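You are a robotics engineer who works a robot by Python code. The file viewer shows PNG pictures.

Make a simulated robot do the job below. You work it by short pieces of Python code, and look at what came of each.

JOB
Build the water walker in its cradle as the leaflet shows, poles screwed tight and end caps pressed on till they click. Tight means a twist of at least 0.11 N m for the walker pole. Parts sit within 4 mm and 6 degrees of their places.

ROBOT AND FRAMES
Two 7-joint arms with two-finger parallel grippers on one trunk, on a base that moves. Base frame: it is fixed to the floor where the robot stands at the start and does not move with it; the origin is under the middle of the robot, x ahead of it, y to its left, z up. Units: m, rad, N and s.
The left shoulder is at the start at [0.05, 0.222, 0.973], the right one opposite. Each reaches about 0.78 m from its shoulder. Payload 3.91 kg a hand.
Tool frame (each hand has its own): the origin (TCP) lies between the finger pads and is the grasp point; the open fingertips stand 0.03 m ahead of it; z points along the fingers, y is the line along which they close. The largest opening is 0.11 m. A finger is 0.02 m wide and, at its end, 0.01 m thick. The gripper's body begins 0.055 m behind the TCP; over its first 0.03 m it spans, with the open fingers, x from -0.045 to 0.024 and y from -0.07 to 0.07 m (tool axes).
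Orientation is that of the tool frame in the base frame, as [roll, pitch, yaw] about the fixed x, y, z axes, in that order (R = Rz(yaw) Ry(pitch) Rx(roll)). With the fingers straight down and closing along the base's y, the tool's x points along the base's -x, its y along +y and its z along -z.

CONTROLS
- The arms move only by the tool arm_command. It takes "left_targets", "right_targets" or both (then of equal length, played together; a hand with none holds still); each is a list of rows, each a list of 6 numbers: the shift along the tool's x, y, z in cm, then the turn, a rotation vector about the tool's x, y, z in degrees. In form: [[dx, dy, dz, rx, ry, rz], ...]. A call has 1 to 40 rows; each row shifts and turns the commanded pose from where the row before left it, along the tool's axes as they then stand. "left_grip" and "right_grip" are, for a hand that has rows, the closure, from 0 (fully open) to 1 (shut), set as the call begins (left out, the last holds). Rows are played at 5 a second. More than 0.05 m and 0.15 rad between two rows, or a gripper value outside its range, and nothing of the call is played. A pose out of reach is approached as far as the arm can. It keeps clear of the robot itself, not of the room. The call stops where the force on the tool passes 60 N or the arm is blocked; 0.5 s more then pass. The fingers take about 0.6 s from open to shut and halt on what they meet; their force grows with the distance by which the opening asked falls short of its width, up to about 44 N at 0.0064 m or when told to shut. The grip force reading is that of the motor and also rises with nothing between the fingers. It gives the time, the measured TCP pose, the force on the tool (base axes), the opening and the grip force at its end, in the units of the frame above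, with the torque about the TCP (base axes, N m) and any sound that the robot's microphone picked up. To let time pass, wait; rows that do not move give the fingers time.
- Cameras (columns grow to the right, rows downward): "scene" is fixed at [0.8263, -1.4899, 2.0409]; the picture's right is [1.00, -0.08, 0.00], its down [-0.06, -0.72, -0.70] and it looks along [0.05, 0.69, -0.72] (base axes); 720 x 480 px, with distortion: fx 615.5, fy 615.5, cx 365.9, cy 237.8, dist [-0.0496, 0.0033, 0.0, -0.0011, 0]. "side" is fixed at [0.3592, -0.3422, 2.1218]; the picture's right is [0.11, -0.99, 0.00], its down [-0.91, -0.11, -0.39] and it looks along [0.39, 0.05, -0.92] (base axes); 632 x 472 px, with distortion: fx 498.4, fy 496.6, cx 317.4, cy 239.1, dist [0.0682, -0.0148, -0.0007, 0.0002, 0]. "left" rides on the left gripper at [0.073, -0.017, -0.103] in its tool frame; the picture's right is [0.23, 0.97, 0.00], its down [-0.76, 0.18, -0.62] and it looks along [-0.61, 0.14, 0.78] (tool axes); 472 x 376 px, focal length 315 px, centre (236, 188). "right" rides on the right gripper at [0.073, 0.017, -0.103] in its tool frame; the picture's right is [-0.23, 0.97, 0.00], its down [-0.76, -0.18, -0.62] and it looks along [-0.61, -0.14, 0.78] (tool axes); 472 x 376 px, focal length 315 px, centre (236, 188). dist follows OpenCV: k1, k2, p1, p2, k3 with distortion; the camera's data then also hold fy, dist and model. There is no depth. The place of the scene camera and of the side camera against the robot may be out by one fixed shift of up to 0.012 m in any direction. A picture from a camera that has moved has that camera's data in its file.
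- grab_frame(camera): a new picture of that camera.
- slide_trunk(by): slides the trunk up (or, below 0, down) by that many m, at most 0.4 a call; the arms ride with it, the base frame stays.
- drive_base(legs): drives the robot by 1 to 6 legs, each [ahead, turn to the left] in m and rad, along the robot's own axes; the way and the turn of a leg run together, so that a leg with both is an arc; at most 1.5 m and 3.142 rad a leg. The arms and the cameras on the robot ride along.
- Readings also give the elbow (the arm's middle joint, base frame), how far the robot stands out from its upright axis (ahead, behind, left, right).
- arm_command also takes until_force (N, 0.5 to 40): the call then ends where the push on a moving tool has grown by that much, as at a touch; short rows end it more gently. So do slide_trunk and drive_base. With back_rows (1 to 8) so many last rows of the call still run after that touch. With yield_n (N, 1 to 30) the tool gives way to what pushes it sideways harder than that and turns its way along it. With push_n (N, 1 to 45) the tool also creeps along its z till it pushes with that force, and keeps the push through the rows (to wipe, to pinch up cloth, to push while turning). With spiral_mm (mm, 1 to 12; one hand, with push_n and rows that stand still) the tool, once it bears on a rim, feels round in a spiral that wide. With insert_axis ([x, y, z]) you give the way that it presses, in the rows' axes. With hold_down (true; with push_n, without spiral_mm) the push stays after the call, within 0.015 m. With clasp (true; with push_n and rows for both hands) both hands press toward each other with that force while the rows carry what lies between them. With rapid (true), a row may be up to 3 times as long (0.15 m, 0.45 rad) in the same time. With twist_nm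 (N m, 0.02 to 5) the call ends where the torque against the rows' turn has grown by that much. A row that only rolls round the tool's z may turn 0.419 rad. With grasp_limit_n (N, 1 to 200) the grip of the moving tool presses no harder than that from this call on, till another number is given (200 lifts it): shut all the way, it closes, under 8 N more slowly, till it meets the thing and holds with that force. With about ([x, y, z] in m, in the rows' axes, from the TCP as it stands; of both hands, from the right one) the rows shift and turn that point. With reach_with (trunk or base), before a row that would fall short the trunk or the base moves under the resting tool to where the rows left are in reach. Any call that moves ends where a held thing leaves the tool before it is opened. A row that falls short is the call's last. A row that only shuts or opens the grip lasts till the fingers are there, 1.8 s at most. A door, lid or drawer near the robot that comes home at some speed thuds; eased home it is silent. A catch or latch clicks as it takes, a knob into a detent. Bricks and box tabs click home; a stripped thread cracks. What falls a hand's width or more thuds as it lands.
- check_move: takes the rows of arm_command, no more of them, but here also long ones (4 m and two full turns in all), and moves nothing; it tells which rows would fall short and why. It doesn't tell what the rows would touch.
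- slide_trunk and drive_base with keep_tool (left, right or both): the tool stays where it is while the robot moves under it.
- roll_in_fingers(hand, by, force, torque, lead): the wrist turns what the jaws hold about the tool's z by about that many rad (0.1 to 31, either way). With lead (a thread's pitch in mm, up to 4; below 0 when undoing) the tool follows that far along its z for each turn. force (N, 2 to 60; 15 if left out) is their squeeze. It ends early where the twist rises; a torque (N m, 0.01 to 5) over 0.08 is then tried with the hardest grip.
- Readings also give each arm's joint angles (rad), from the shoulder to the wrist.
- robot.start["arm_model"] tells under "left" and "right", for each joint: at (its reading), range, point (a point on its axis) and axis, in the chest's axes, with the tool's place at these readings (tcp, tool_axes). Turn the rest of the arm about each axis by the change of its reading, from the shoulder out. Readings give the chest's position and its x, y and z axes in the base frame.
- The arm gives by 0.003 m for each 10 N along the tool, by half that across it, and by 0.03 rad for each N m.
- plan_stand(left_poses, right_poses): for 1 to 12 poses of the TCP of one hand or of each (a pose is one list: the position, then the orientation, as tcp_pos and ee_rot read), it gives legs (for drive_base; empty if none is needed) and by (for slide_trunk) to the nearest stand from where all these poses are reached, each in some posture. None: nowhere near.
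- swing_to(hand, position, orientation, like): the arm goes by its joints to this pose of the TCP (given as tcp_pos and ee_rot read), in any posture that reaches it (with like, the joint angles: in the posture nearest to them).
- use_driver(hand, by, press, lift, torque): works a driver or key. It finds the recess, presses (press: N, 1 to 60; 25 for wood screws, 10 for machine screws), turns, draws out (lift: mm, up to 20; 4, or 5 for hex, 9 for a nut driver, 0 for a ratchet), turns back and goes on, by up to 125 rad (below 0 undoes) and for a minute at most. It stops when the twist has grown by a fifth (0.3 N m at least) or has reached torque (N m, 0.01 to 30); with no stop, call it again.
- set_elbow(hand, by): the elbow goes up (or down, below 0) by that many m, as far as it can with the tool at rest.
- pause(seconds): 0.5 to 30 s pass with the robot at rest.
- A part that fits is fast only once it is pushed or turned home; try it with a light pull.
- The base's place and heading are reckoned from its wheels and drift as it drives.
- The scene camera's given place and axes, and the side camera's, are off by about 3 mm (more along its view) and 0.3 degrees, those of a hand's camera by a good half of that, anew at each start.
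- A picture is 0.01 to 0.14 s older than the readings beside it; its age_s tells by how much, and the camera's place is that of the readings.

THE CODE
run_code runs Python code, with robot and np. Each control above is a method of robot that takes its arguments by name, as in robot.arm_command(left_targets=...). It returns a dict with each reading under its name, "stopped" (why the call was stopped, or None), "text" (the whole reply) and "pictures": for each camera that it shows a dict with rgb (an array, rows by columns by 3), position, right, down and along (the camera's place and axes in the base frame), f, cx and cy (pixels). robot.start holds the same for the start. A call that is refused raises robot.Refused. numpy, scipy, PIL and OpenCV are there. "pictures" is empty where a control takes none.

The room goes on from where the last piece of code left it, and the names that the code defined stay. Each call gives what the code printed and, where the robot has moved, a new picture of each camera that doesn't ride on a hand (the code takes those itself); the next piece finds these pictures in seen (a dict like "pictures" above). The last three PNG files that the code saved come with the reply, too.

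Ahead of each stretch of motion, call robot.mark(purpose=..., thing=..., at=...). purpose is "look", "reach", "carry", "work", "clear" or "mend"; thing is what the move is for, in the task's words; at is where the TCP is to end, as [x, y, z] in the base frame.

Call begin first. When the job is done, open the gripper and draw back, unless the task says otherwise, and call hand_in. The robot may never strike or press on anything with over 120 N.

Request:
begin()

```text
The code runs in /workdir/runs/start0.
t: 0.0
left_tcp_pos: [0.2898, 0.183, 1.1239]
left_ee_rot: [-3.138, -0.001, -3.139]
left_contact_force: [0.5, 0.6, -0.2]
left_moment: [-0.01, 0.01, 0.03]
left_grip_width: 0.1099
left_grasp_force: 0.0
left_joint angles: [2.63, 0.73, -1.707, 1.695, -0.672, 2.011, -2.019]
left_elbow: [0.1677, 0.4095, 1.1775]
right_tcp_pos: [0.3897, -0.1078, 1.0936]
right_ee_rot: [-3.141, -0.001, 3.139]
right_contact_force: [-0.1, 0.7, 0.7]
right_moment: [0.0, -0.01, -0.02]
right_grip_width: 0.11
right_grasp_force: 0.0
right_joint angles: [2.262, 0.442, -1.492, 1.4, -0.97, 2.011, -2.018]
right_elbow: [0.2631, -0.3306, 1.1516]
trunk travel left (down, up): [-0.215, 0.268]
robot x, y, heading: [0.0019, 0.0005, 0.002]
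stands out: [0.434, 0.293, 0.471, 0.396]
chest position: [-0.0002, -0.0005, 0.9727]
chest axes: [[1.0, 0.0, 0.0], [0.0, 1.0, 0.0], [0.0, 0.0, 1.0]]
at 0 s; pictures: scene, side
```

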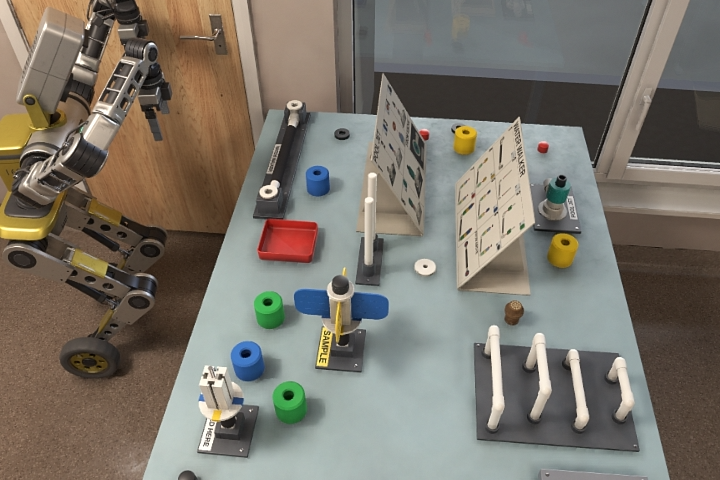

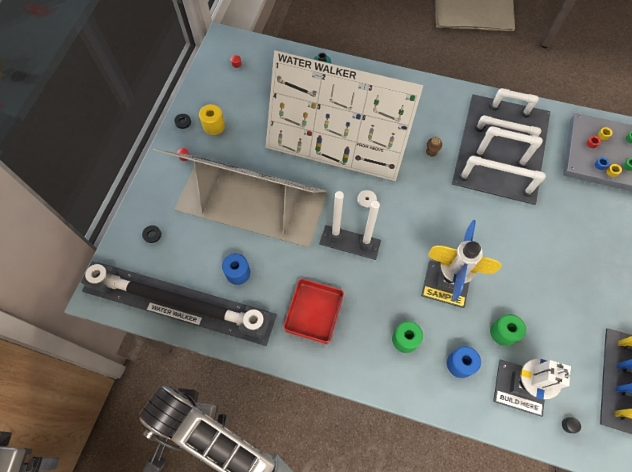

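```python
from PIL import Image
import cv2, os
print(robot.start.keys())
for k,v in robot.start['pictures'].items():
    print(k,{a:b for a,b in v.items() if a!='rgb'})
print(robot.start['arm_model'])
def crop(img,x0,y0,x1,y1,s,name):
    im=Image.fromarray(np.asarray(img).astype(np.uint8)[y0:y1,x0:x1]).resize((int((x1-x0)*s),int((y1-y0)*s)),Image.BICUBIC); im.save(name)
S=robot.start['pictures']
crop(S['side']['rgb'],255,40,435,190,6,'a.png')
crop(S['scene']['rgb'],350,60,600,310,4,'b.png')
```

```text
dict_keys(['stopped', 'text', 't', 'left_tcp_pos', 'left_ee_rot', 'left_contact_force', 'left_moment', 'left_grip_width', 'left_grasp_force', 'left_joint angles', 'left_elbow', 'right_tcp_pos', 'right_ee_rot', 'right_contact_force', 'right_moment', 'right_grip_width', 'right_grasp_force', 'right_joint angles', 'right_elbow', 'trunk travel left (down, up)', 'robot x, y, heading', 'stands out', 'chest position', 'chest axes', 'pictures', 'arm_model'])
scene {'position': array([ 0.8263, -1.4899,  2.0409]), 'right': array([ 0.9969, -0.0789,  0.    ]), 'down': array([-0.0567, -0.7164, -0.6953]), 'along': array([ 0.0549,  0.6932, -0.7187]), 'f': 615.5, 'cx': 365.9, 'cy': 237.8, 'fy': 615.5, 'dist': array([-0.0496,  0.0033,  0.    , -0.0011,  0.    ]), 'model': 'radial', 'age_s': 0.053}
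right {'position': array([ 0.3162, -0.0918,  1.1966]), 'right': array([ 2.293e-01,  9.734e-01, -9.000e-04]), 'down': array([ 0.7619, -0.1789,  0.6226]), 'along': array([ 0.6058, -0.1434, -0.7826]), 'f': 314.8, 'cx': 236.0, 'cy': 188.0, 'age_s': 0.046}
left {'position': array([0.2158, 0.1645, 1.2276]), 'right': array([-2.292e-01,  9.734e-01, -8.000e-04]), 'down': array([0.7606, 0.1796, 0.6238]), 'along': array([ 0.6073,  0.1424, -0.7816]), 'f': 314.8, 'cx': 236.0, 'cy': 188.0, 'age_s': 0.02}
side {'position': array([ 0.3592, -0.3422,  2.1218]), 'right': array([ 0.1146, -0.9934,  0.    ]), 'down': array([-0.9129, -0.1053, -0.3943]), 'along': array([ 0.3917,  0.0452, -0.919 ]), 'f': 498.4, 'cx': 317.4, 'cy': 239.1, 'fy': 496.6, 'dist': array([ 0.0682, -0.0148, -0.0007,  0.0002,  0.    ]), 'model': 'radial', 'age_s': 0.021}
{'left': {'at': [2.63021, 0.73025, -1.70623, 1.69437, -0.67178, 2.00992, -2.01865], 'range': [[-1.15192, 2.96706], [-0.40143, 2.56563], [-2.56563, 2.56563], [0.03491, 2.51327], [-2.86234, 2.86234], [-2.00713, 2.00713], [-3.00197, 3.00197]], 'point': [[0.05, 0.1578, 0.0], [0.05, 0.2222, 0.0], [0.0826, 0.2818, 0.058], [0.1673, 0.406, 0.2035], [0.2119, 0.3423, 0.257], [0.2888, 0.1828, 0.3405], [0.2888, 0.1827, 0.2855]], 'axis': [[0.0, -1.0, 0.0], [-0.872, 0.0, 0.4894], [-0.3646, -0.6671, -0.6497], [0.82, 0.1006, -0.5635], [-0.3929, 0.8147, -0.4264], [0.9009, 0.4341, -0.0007], [0.0, 0.0015, 1.0]], 'slides': [False, False, False, False, False, False, False], 'tcp': [0.2888, 0.1825, 0.1505], 'tool_axes': [[-1.0, -0.0011, 0.0], [-0.0011, 1.0, -0.0015], [0.0, -0.0015, -1.0]]}, 'right': {'at': [2.26142, 0.44122, -1.49173, 1.39906, -0.97058, 2.00992, -2.0183], 'range': [[-1.15192, 2.96706], [-0.40143, 2.56563], [-2.56563, 2.56563], [0.03491, 2.51327], [-2.86234, 2.86234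], [-2.00713, 2.00713], [-3.00197, 3.00197]], 'point': [[0.05, -0.1578, 0.0], [0.05, -0.2222, 0.0], [0.1122, -0.2604, 0.0514], [0.263, -0.3313, 0.1781], [0.312, -0.2677, 0.2275], [0.3889, -0.108, 0.3109], [0.3889, -0.108, 0.2559]], 'axis': [[0.0, -1.0, 0.0], [0.6371, 0.0, -0.7708], [0.697, -0.427, 0.5761], [-0.6611, -0.0714, 0.7469], [0.3928, 0.8151, 0.4257], [-0.9009, 0.434, 0.0003], [0.0, 0.0006, -1.0]], 'slides': [False, False, False, False, False, False, False], 'tcp': [0.3889, -0.1079, 0.1209], 'tool_axes': [[-1.0, 0.0015, 0.0], [0.0015, 1.0, 0.0006], [0.0, 0.0006, -1.0]]}}
at 0 s; pictures: a.png, b.png
```

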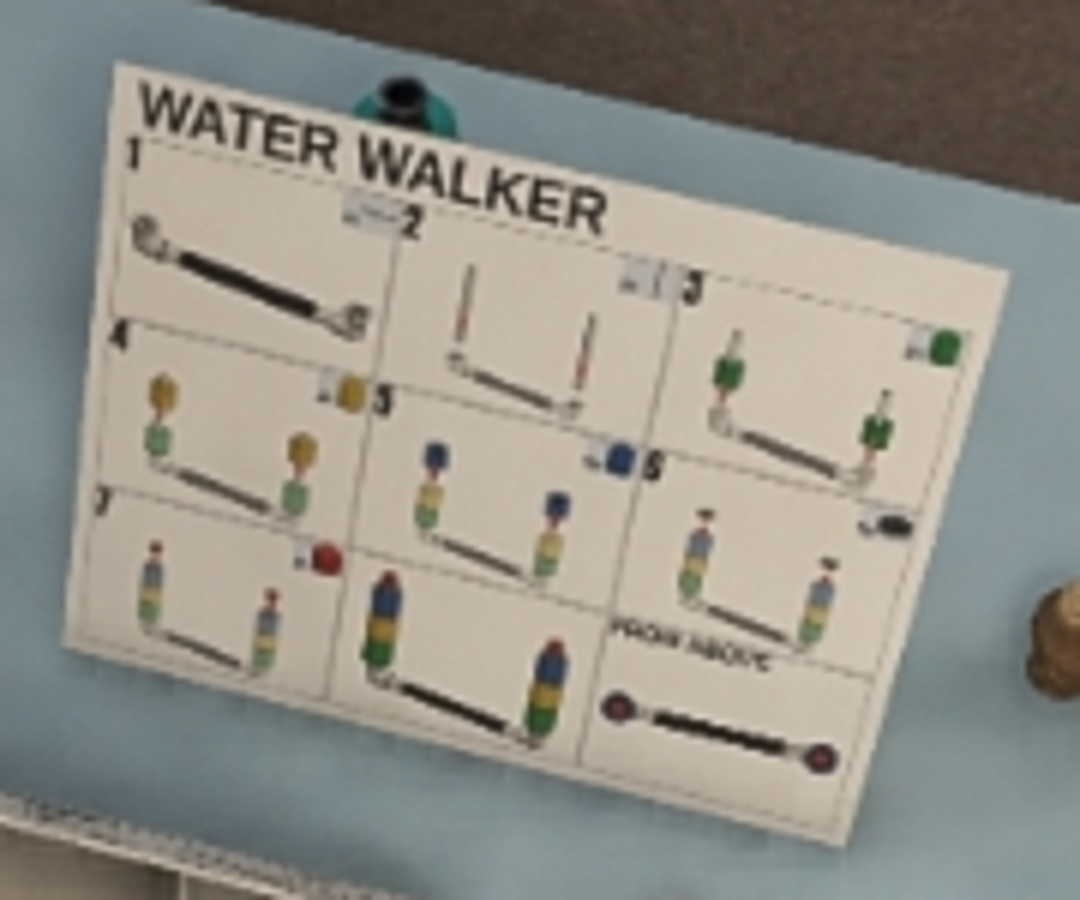

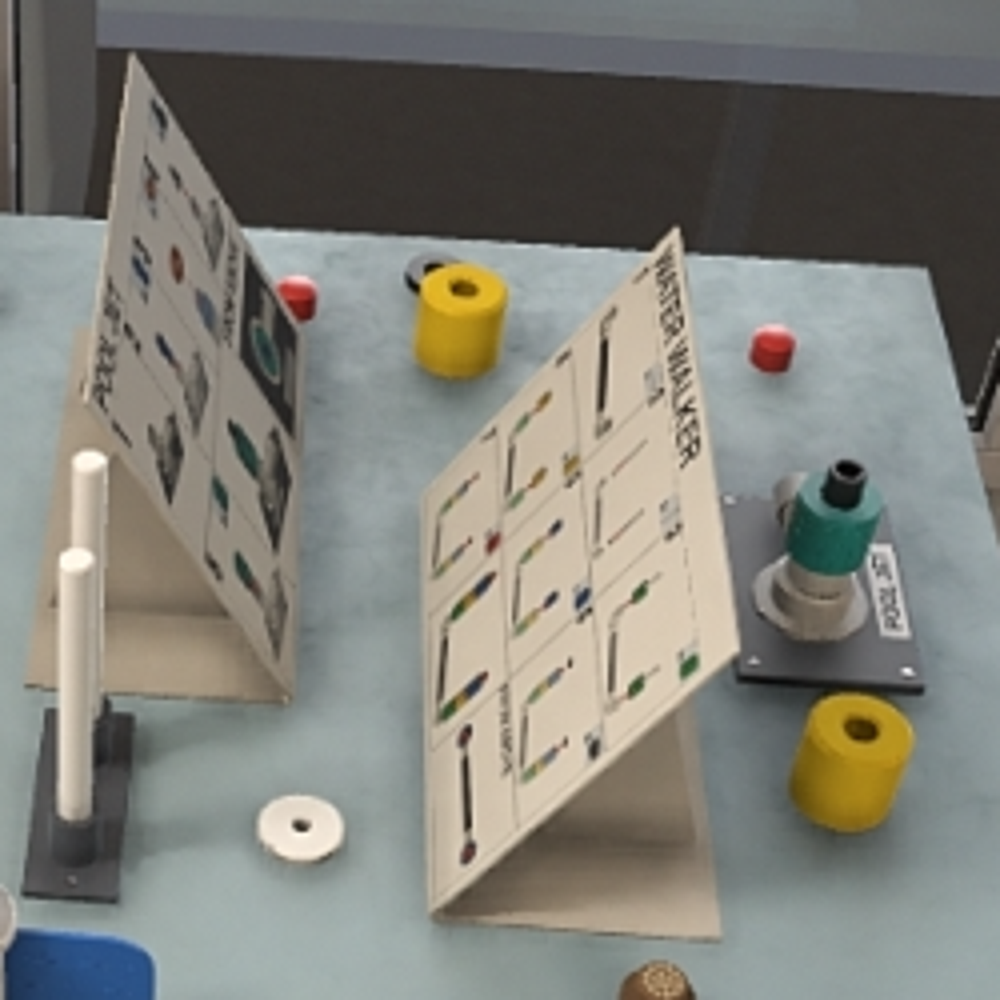

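```python
crop(S['side']['rgb'],0,0,632,472,2.4,'a.png')
crop(S['scene']['rgb'],0,0,720,480,2.2,'b.png')
im=np.hstack([S['left']['rgb'],S['right']['rgb']]); crop(im,0,0,944,376,1.7,'c.png')
```

```text
at 0 s; pictures: a.png, b.png, c.png
```

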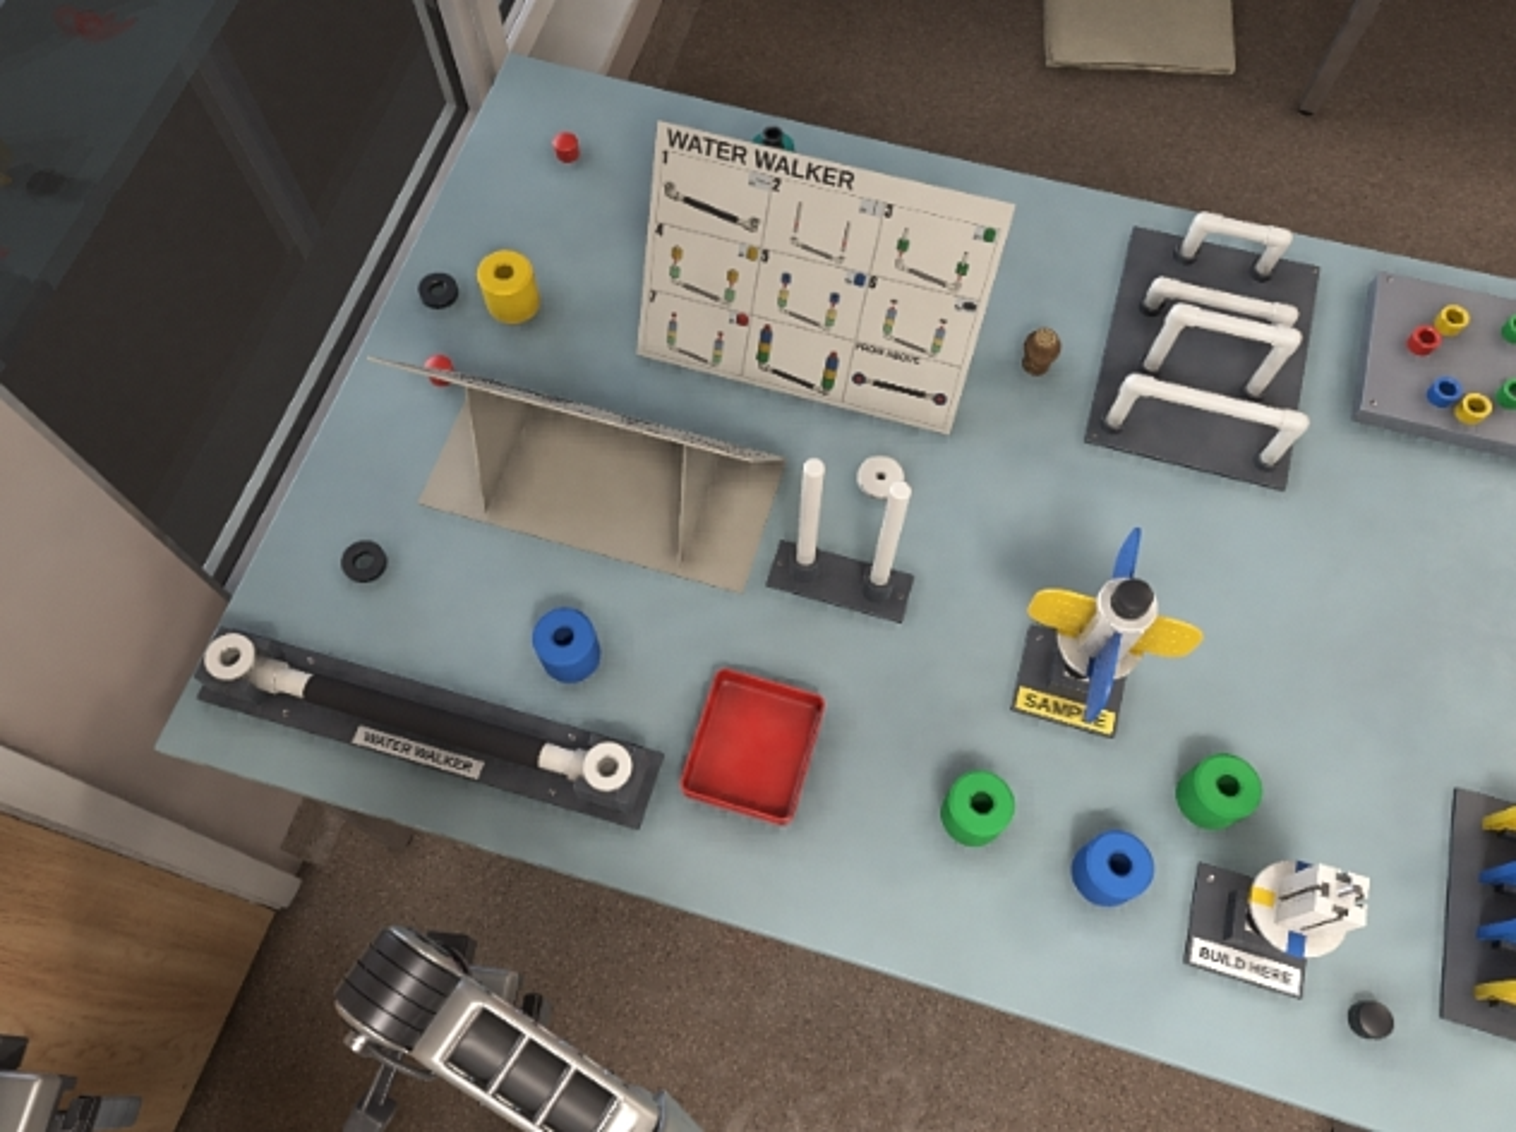

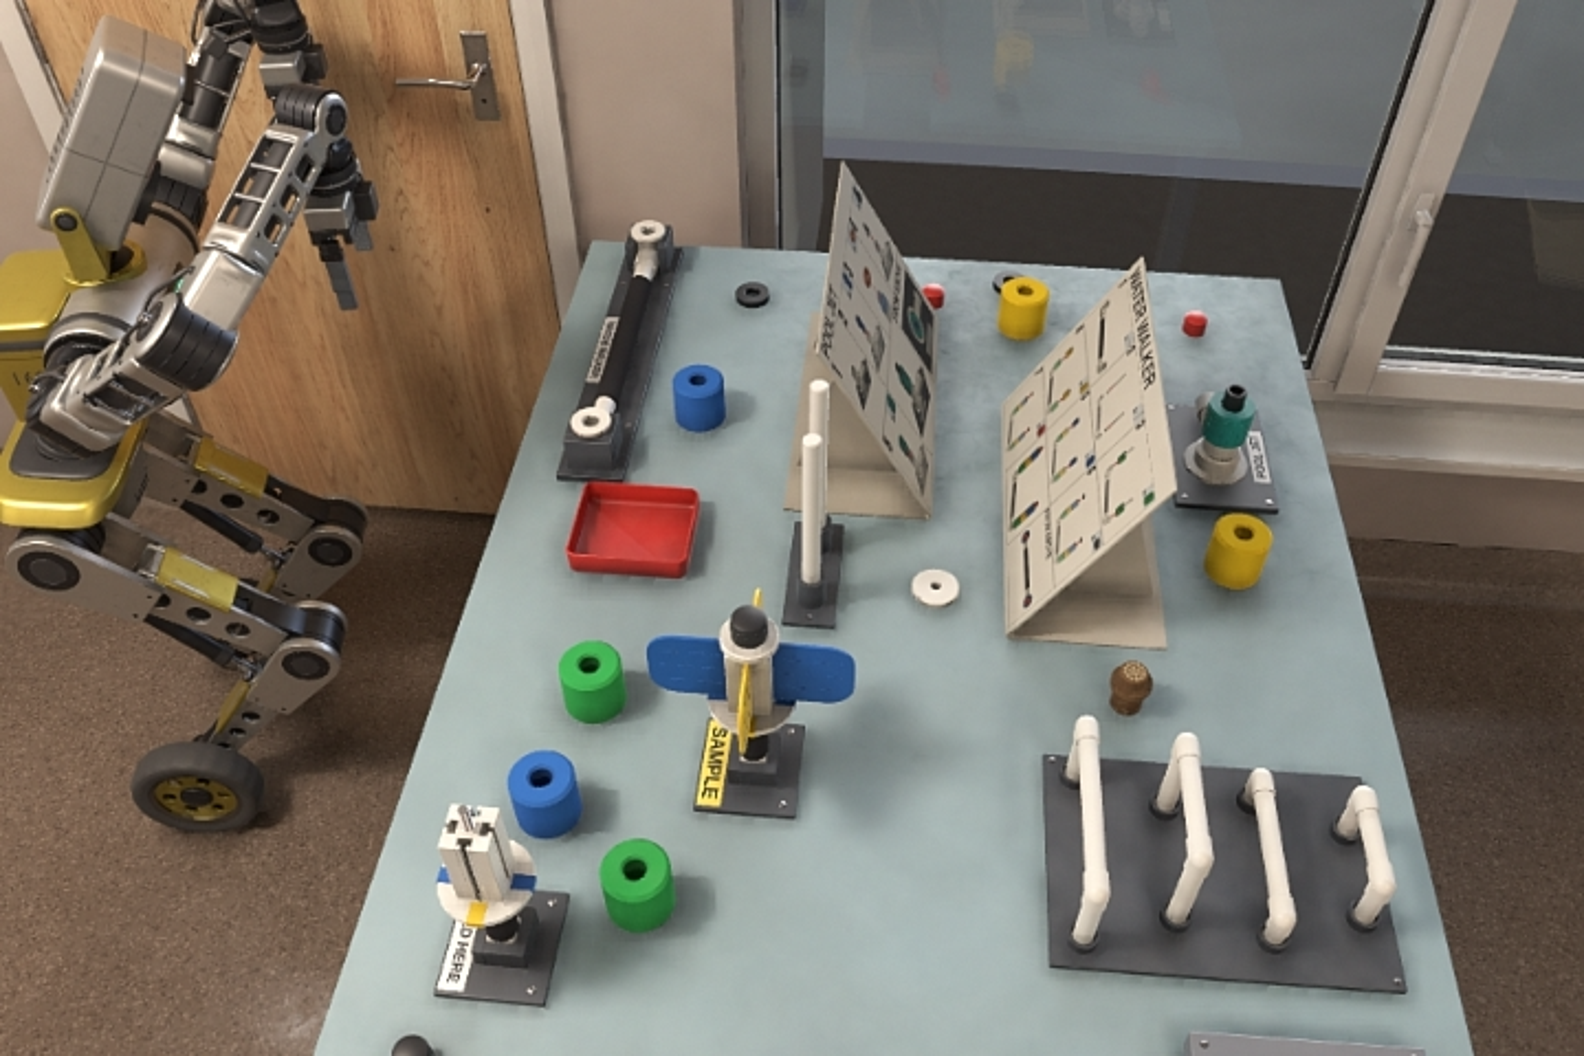

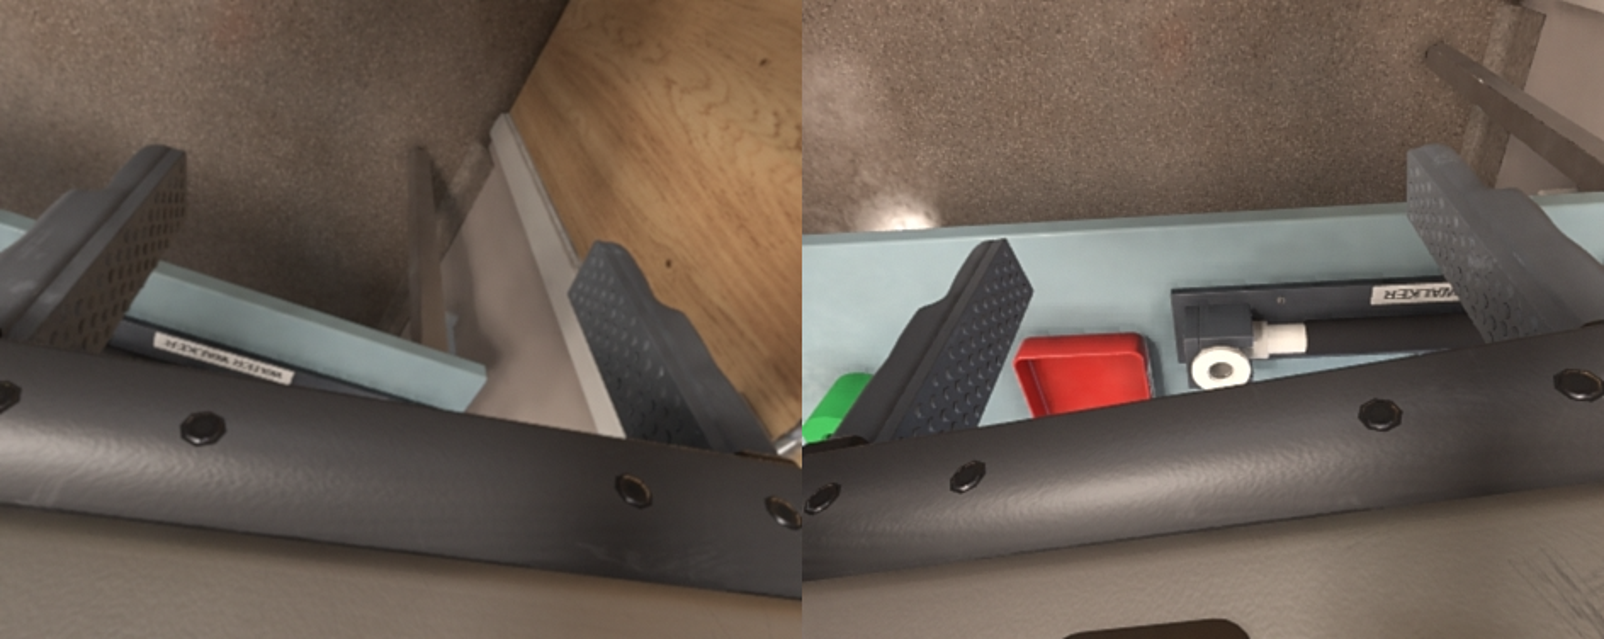

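```python
from PIL import ImageDraw
def K_of(c): return np.array([[c['f'],0,c['cx']],[0,c.get('fy',c['f']),c['cy']],[0,0,1.]])
def D_of(c): return np.array(c['dist'],float) if 'dist' in c else np.zeros(5)
def Rc(c): return np.array([c['right'],c['down'],c['along']],float)
def ray(c,u,v):
    p=cv2.undistortPoints(np.array([[[u,v]]],float),K_of(c),D_of(c))[0,0]
    d=Rc(c).T@np.array([p[0],p[1],1.]); return np.array(c['position'],float),d/np.linalg.norm(d)
def proj(c,P):
    P=np.atleast_2d(np.array(P,float)); q=(P-np.array(c['position']))@Rc(c).T
    uv,_=cv2.projectPoints(q,np.zeros(3),np.zeros(3),K_of(c),D_of(c)); return uv[:,0,:]
def tri(*obs):
    A=np.zeros((3,3));b=np.zeros(3);rs=[]
    for c,u,v in obs:
        o,d=ray(c,u,v);M=np.eye(3)-np.outer(d,d);A+=M;b+=M@o;rs.append((o,d))
    P=np.linalg.solve(A,b)
    return P,[round(float(np.linalg.norm(np.cross(P-o,d))),4) for o,d in rs]
def onz(c,u,v,z):
    o,d=ray(c,u,v);return o+d*(z-o[2])/d[2]
def gcrop(img,x0,y0,x1,y1,s,name=None,step=10,marks=()):
    a=np.asarray(img).astype(np.uint8)
    im=Image.fromarray(a).crop((x0,y0,x1,y1)).resize((int((x1-x0)*s),int((y1-y0)*s)),Image.BICUBIC)
    d=ImageDraw.Draw(im)
    for x in range((x0//step+1)*step,x1,step):
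        X=(x-x0+.5)*s; d.line([(X,0),(X,7)],fill=(255,0,255)); d.text((X-8,8),str(x),fill=(255,0,255))
    for y in range((y0//step+1)*step,y1,step):
        Y=(y-y0+.5)*s; d.line([(0,Y),(7,Y)],fill=(255,0,255)); d.text((9,Y-5),str(y),fill=(255,0,255))
    for m in marks:
        X=(m[0]-x0+.5)*s;Y=(m[1]-y0+.5)*s; d.ellipse([X-1,Y-1,X+1,Y+1],fill=(255,0,0))
    if name: im.save(name)
    return im
def montage(ims,name,cols=3):
    w=max(i.width for i in ims);h=max(i.height for i in ims);rows=(len(ims)+cols-1)//cols
    M=Image.new('RGB',(w*cols,h*rows))
    for k,i in enumerate(ims): M.paste(i,((k%cols)*w,(k//cols)*h))
    M.save(name)
sc=S['scene'];sd=S['side']
pts={'sockL':((294.5,104.5),(95.5,273)),'sockR':((269,191),(252.7,319)),'pole1':((372,175.5),(338.5,194.5)),'pole2':((369,200),(374.5,204.5)),
'blue1':((317,171),(234.5,265)),'blue2':((245,353),(466.5,360)),'green1':((267.5,302),(409,334)),'green2':((288,395.5),(511.5,327.5)),
'yel1':((466,132),(209.5,113)),'wash1':((341.5,132.5),(151.5,233.5)),'cap2':((543,144),(235.5,58.5)),'white':((425,266),(367,198))}
for k,(a,b) in pts.items():
    P,e=tri((sc,*a),(sd,*b));print(k,P.round(4),e)
names=list(pts)
ims=[]
for k in names[:6]:
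    a,b=pts[k]
    ims+= [gcrop(sc['rgb'],int(a[0])-22,int(a[1])-18,int(a[0])+22,int(a[1])+30,8,marks=[a]),gcrop(sd['rgb'],int(b[0])-22,int(b[1])-18,int(b[0])+22,int(b[1])+30,8,marks=[b])]
montage(ims,'a.png',4)
ims=[]
for k in names[6:]:
    a,b=pts[k]
    ims+= [gcrop(sc['rgb'],int(a[0])-22,int(a[1])-18,int(a[0])+22,int(a[1])+30,8,marks=[a]),gcrop(sd['rgb'],int(b[0])-22,int(b[1])-18,int(b[0])+22,int(b[1])+30,8,marks=[b])]
montage(ims,'b.png',4)
```

```text
sockL [0.7277 0.2866 0.867 ] [0.0026, 0.0026]
sockR [ 0.6538 -0.1412  0.8604] [0.0012, 0.0012]
pole1 [ 0.9345 -0.3274  1.0566] [0.0013, 0.0013]
pole2 [ 0.919  -0.4154  1.0553] [0.0003, 0.0003]
blue1 [ 0.7935 -0.0687  0.8652] [0.0005, 0.0005]
blue2 [ 0.6148 -0.6862  0.8531] [0.0014, 0.0014]
green1 [ 0.6621 -0.5426  0.854 ] [0.0019, 0.0019]
green2 [ 0.7125 -0.8005  0.8492] [0.0008, 0.0008]
yel1 [1.2758 0.0958 0.8609] [0.0015, 0.0015]
wash1 [0.8795 0.1946 0.8092] [0.002, 0.002]
cap2 [1.53   0.0661 0.8218] [0.0019, 0.0019]
white [ 1.0722 -0.4094  0.7992] [0.0009, 0.0009]
at 0 s; pictures: a.png, b.png
```

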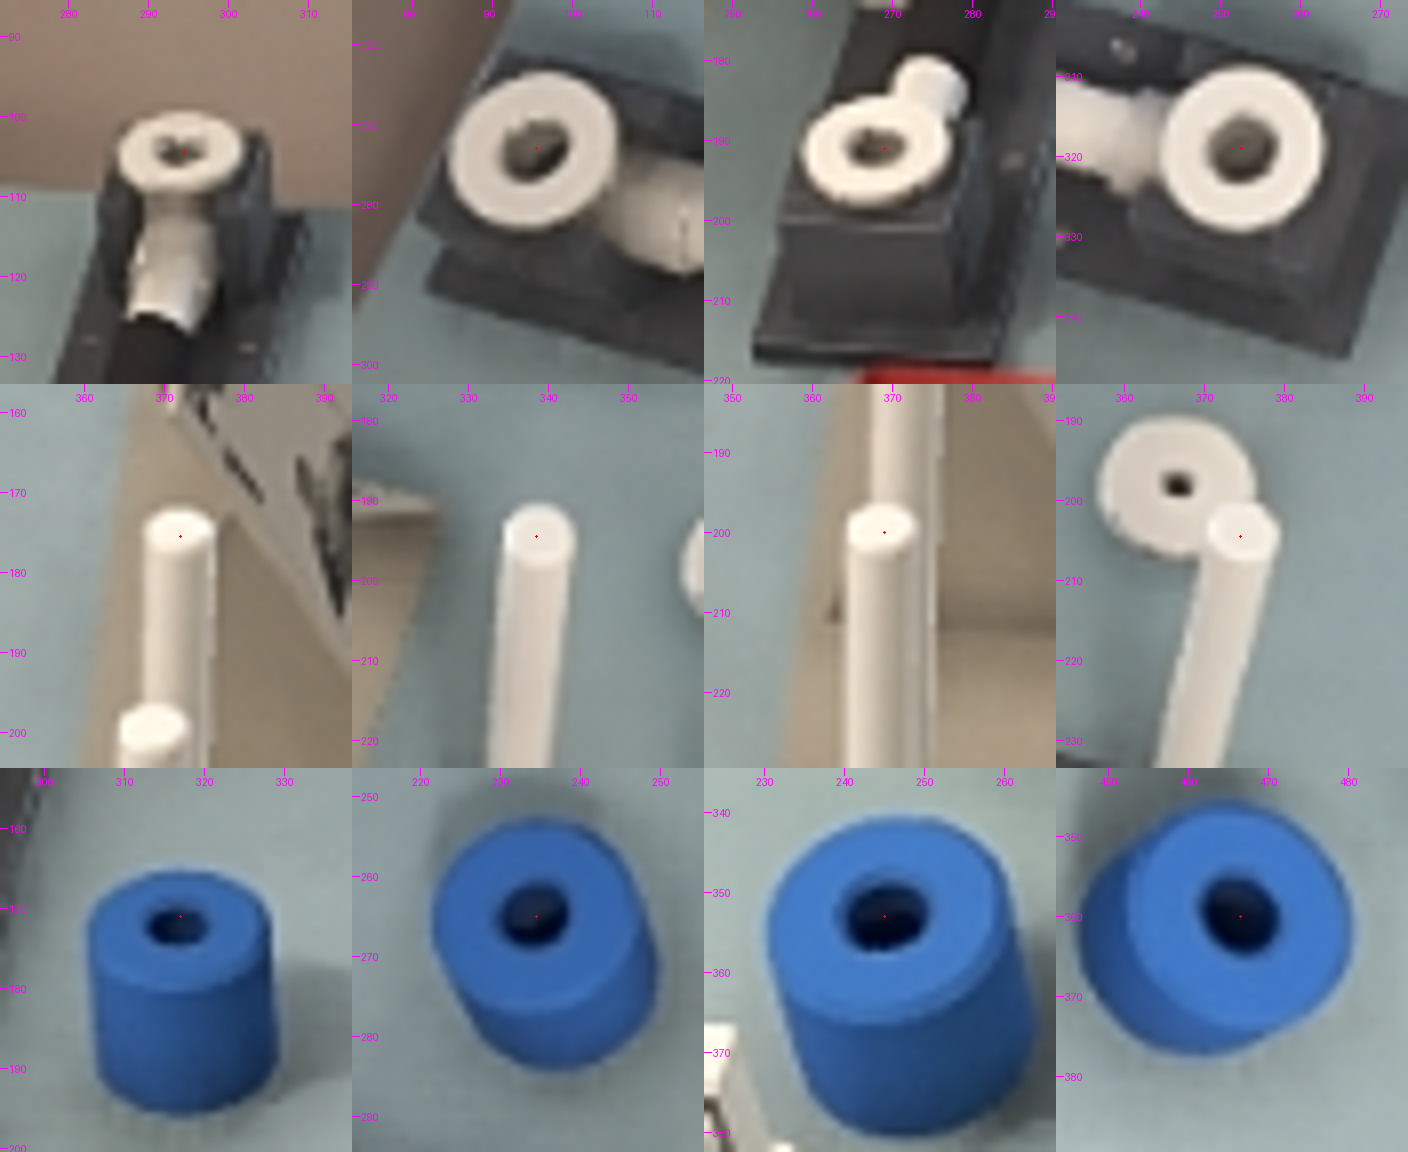

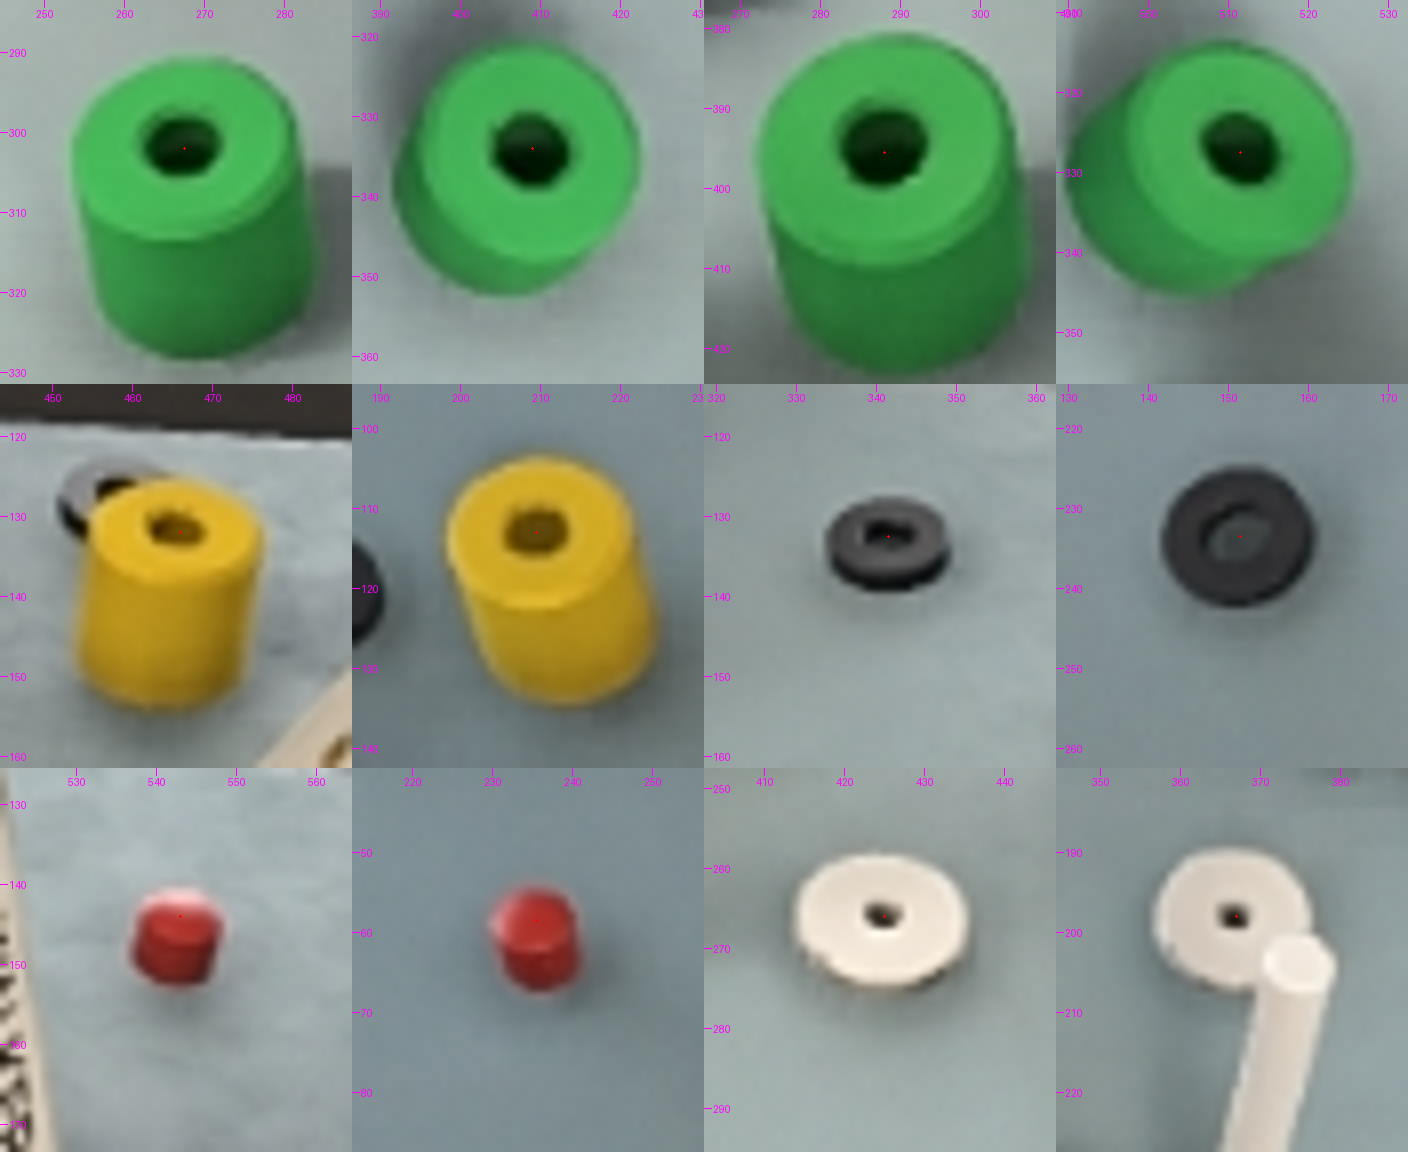

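```python
def ortho(c,z,xr,yr,res,img=None,grid=0.1):
    # picture: up = +x, right = -y
    xs=np.arange(xr[1],xr[0],-res);ys=np.arange(yr[1],yr[0],-res)
    X,Y=np.meshgrid(xs,ys,indexing='ij')
    P=np.stack([X.ravel(),Y.ravel(),np.full(X.size,z)],1)
    uv=proj(c,P).astype(np.float32)
    q=(P-np.array(c['position']))@Rc(c).T
    bad=(q[:,2]<=0)|(np.hypot(q[:,0],q[:,1])/np.abs(q[:,2])>1.2)
    uv[bad]=-10
    out=cv2.remap(np.asarray(c['rgb'] if img is None else img).astype(np.uint8),uv[:,0].reshape(X.shape),uv[:,1].reshape(X.shape),cv2.INTER_CUBIC)
    im=Image.fromarray(out);d=ImageDraw.Draw(im)
    if grid:
        for x in np.arange(np.ceil(xr[0]/grid)*grid,xr[1],grid):
            r=(xr[1]-x)/res; d.text((2,r-5),'%.3g'%round(x,4),fill=(255,0,255))
            for y in np.arange(np.ceil(yr[0]/grid)*grid,yr[1],grid):
                cc=(yr[1]-y)/res; d.line([(cc-2,r),(cc+2,r)],fill=(255,0,255));d.line([(cc,r-2),(cc,r+2)],fill=(255,0,255))
        for y in np.arange(np.ceil(yr[0]/grid)*grid,yr[1],grid):
            cc=(yr[1]-y)/res; d.text((cc-8,2),'%.3g'%round(y,4),fill=(255,0,255))
    return im
ortho(sd,0.795,(0.2,1.9),(-1.5,0.6),0.0015).save('a.png')
ortho(sc,0.795,(0.2,1.9),(-1.5,0.6),0.0015).save('b.png')
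montage([ortho(sd,0,(-1,3.2),(-2.4,1.0),0.005,grid=.2),ortho(sc,0,(-1,3.2),(-2.4,1.0),0.005,grid=.2)],'c.png',2)
```

```text
at 0 s; pictures: a.png, b.png, c.png
```

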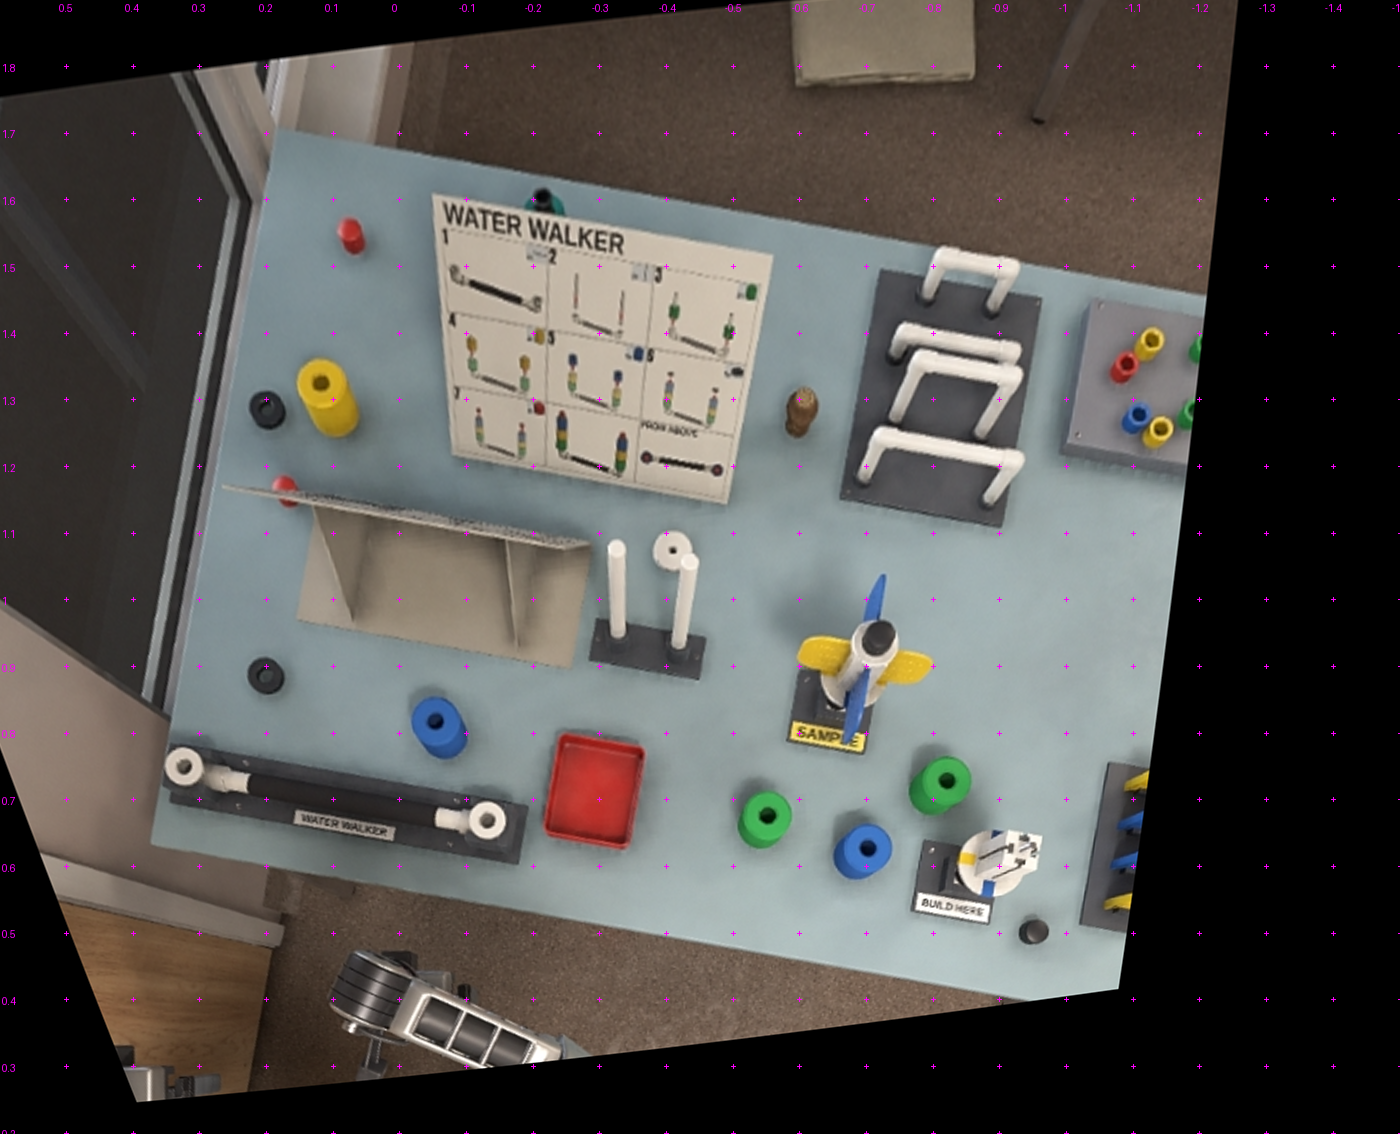

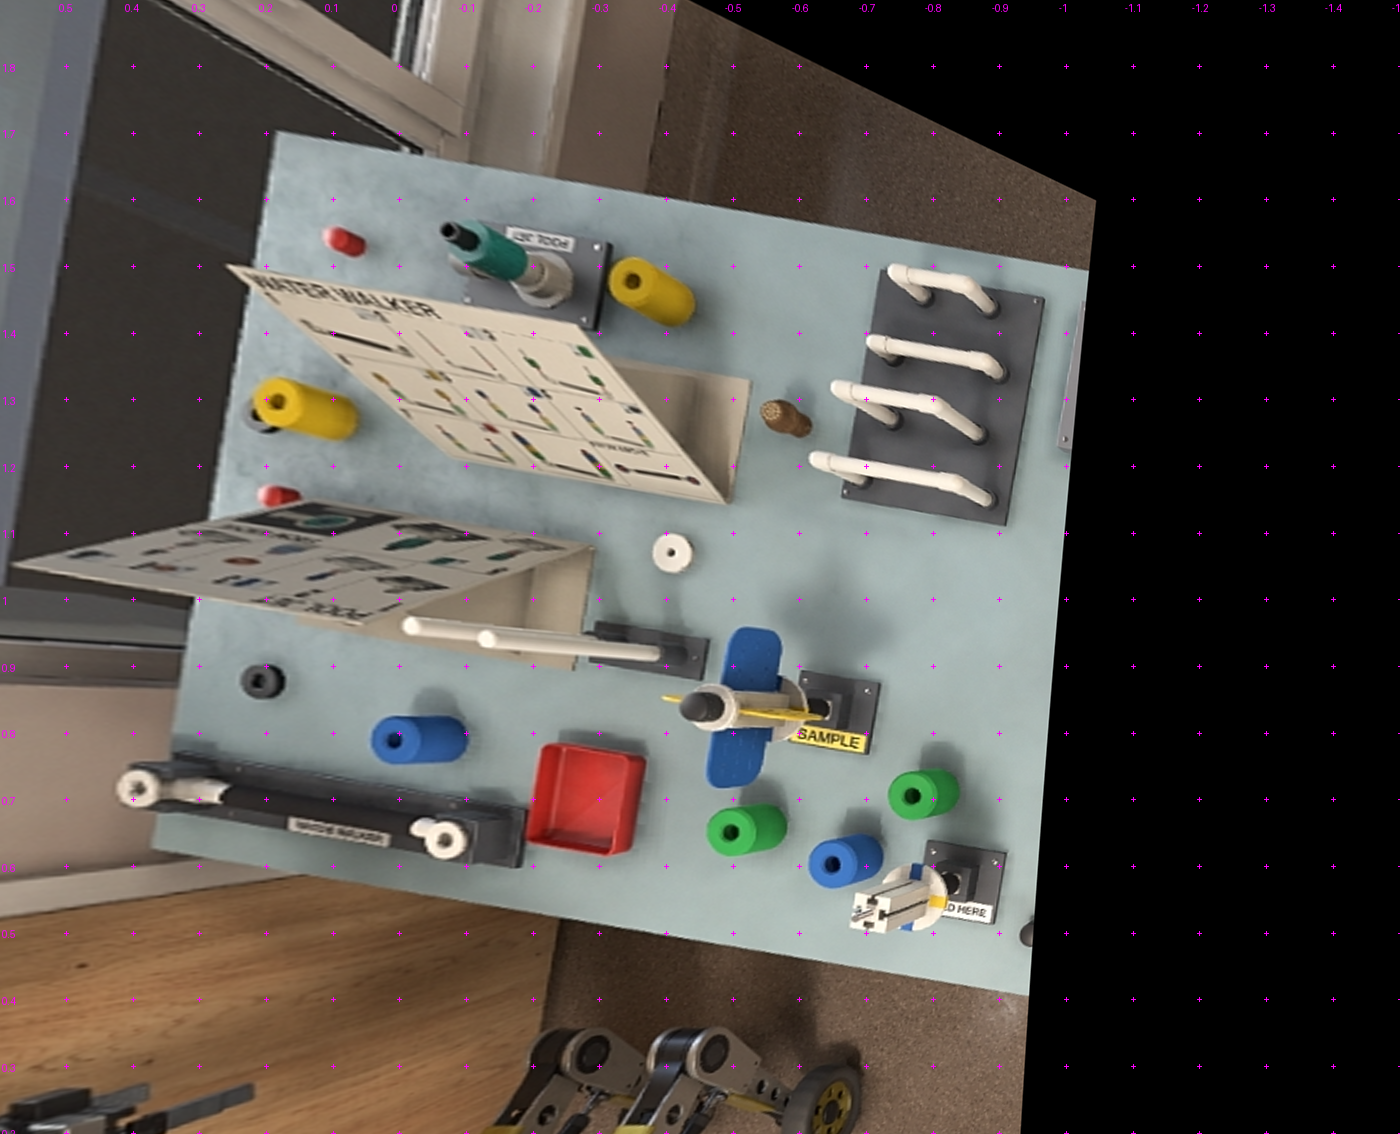

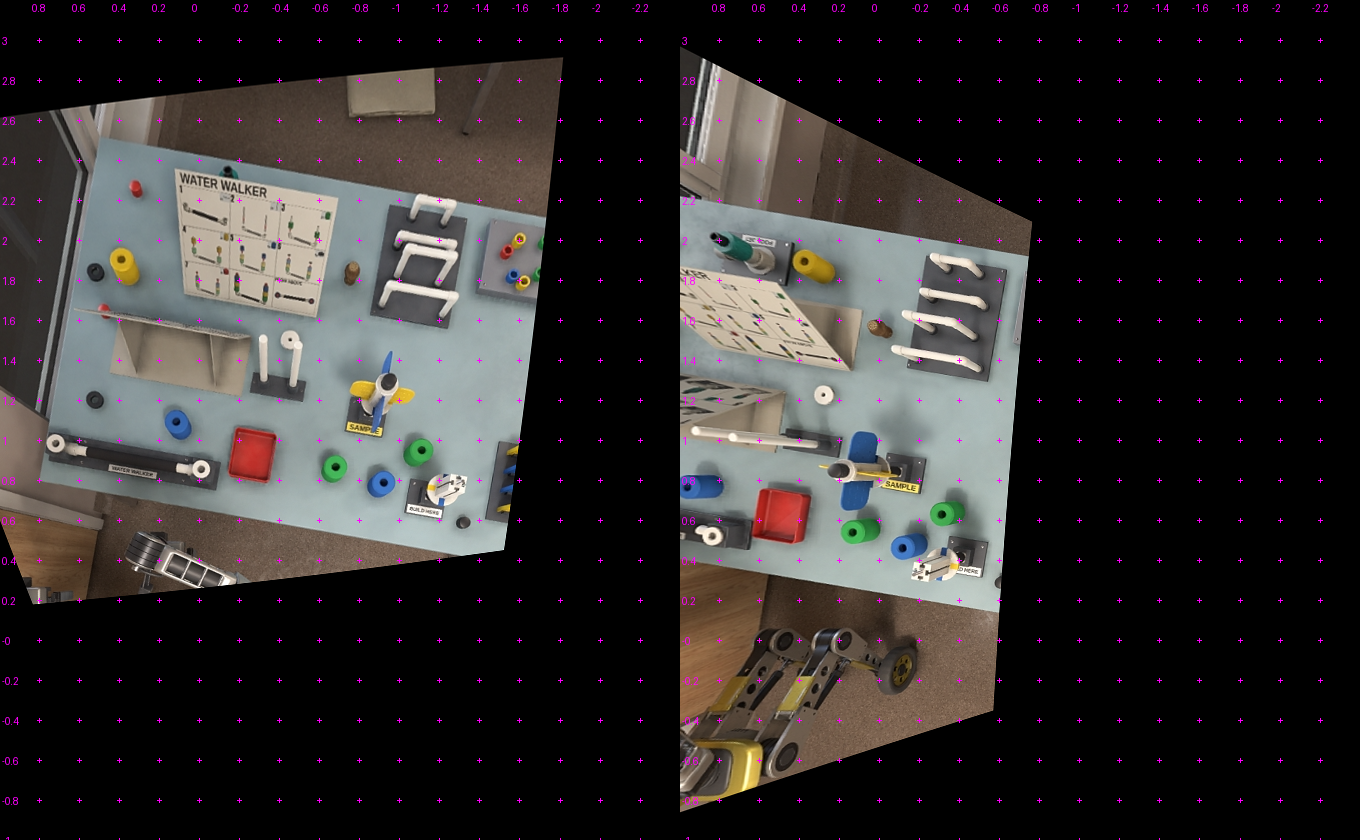

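```python
from scipy.spatial.transform import Rotation as Ro
montage([gcrop(sc['rgb'],245,210,330,275,7),gcrop(sd['rgb'],272,272,357,350,7),gcrop(S['right']['rgb'],110,160,300,260,3.5,step=20),gcrop(sc['rgb'],0,130,190,390,2.2,step=20)],'a.png',2)
for nm,p in {'cap2':[1.53,0.066,0.84],'cap1':[1.15,0.165,0.84],'wash2':[1.28,0.197,0.83],'yel1':[1.276,0.096,0.85],'yel2':[1.445,-0.41,0.85],'pole1':[0.9345,-0.327,1.04],'sockL':[0.7277,0.2866,1.1],'green2':[0.7125,-0.8,0.85]}.items():
  for h in ('left','right'):
    for yaw in (np.pi-0.17,-0.17):
        try:
            r=robot.plan_stand(**{h+'_poses':[p+[np.pi,0,yaw]]}); print(nm,h,round(yaw,2),r['text'].replace('\n',' | ')[:300])
        except robot.Refused as e: print(nm,h,'refused',e)
```

```text
cap2 left 2.97 legs: None | by: None
cap2 left -0.17 legs: None | by: None
cap2 right 2.97 legs: None | by: None
cap2 right -0.17 legs: None | by: None
cap1 left 2.97 legs: None | by: None
cap1 left -0.17 legs: None | by: None
cap1 right 2.97 legs: [[0.0, 0.197], [0.3824, 0.0], [0.0, 1.374]] | by: 0.0
cap1 right -0.17 legs: [[0.0, 0.197], [0.3824, 0.0], [0.0, 1.374]] | by: 0.0
wash2 left 2.97 legs: None | by: None
wash2 left -0.17 legs: None | by: None
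wash2 right 2.97 legs: None | by: None
wash2 right -0.17 legs: None | by: None
yel1 left 2.97 legs: None | by: None
yel1 left -0.17 legs: None | by: None
yel1 right 2.97 legs: None | by: None
yel1 right -0.17 legs: None | by: None
yel2 left 2.97 legs: None | by: None
yel2 left -0.17 legs: None | by: None
yel2 right 2.97 legs: None | by: None
yel2 right -0.17 legs: None | by: None
pole1 left 2.97 legs: [[0.0, -0.785], [0.4243, 0.0], [0.0, -0.262]] | by: 0.1
pole1 left -0.17 legs: [[0.0, -0.785], [0.4243, 0.0], [0.0, -0.262]] | by: 0.1
pole1 right 2.97 legs: [[0.0, -0.197], [0.3824, 0.0], [0.0, 0.459]] | by: 0.1
pole1 right -0.17 legs: [[0.0, -0.197], [0.3824, 0.0], [0.0, 0.459]] | by: 0.1
sockL left 2.97 legs: [[0.0, 0.321], [0.2372, 0.0], [0.0, -0.321]] | by: 0.2
sockL left -0.17 legs: [[0.0, 0.321], [0.2372, 0.0], [0.0, -0.321]] | by: 0.2
sockL right 2.97 legs: [[0.0, 0.38], [0.4039, 0.0], [0.0, -0.119]] | by: 0.1
sockL right -0.17 legs: [[0.0, 0.38], [0.4039, 0.0], [0.0, -0.119]] | by: 0.1
green2 left 2.97 legs: [[0.0, -1.152], [0.7387, 0.0], [0.0, 0.89]] | by: 0.0
green2 left -0.17 legs: [[0.0, -1.152], [0.7387, 0.0], [0.0, 0.89]] | by: 0.0
green2 right 2.97 legs: [[0.0, -0.785], [0.4243, 0.0], [0.0, 0.785]] | by: 0.0
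green2 right -0.17 legs: [[0.0, -0.785], [0.4243, 0.0], [0.0, 0.785]] | by: 0.0
at 0 s; pictures: scene, side, a.png
```

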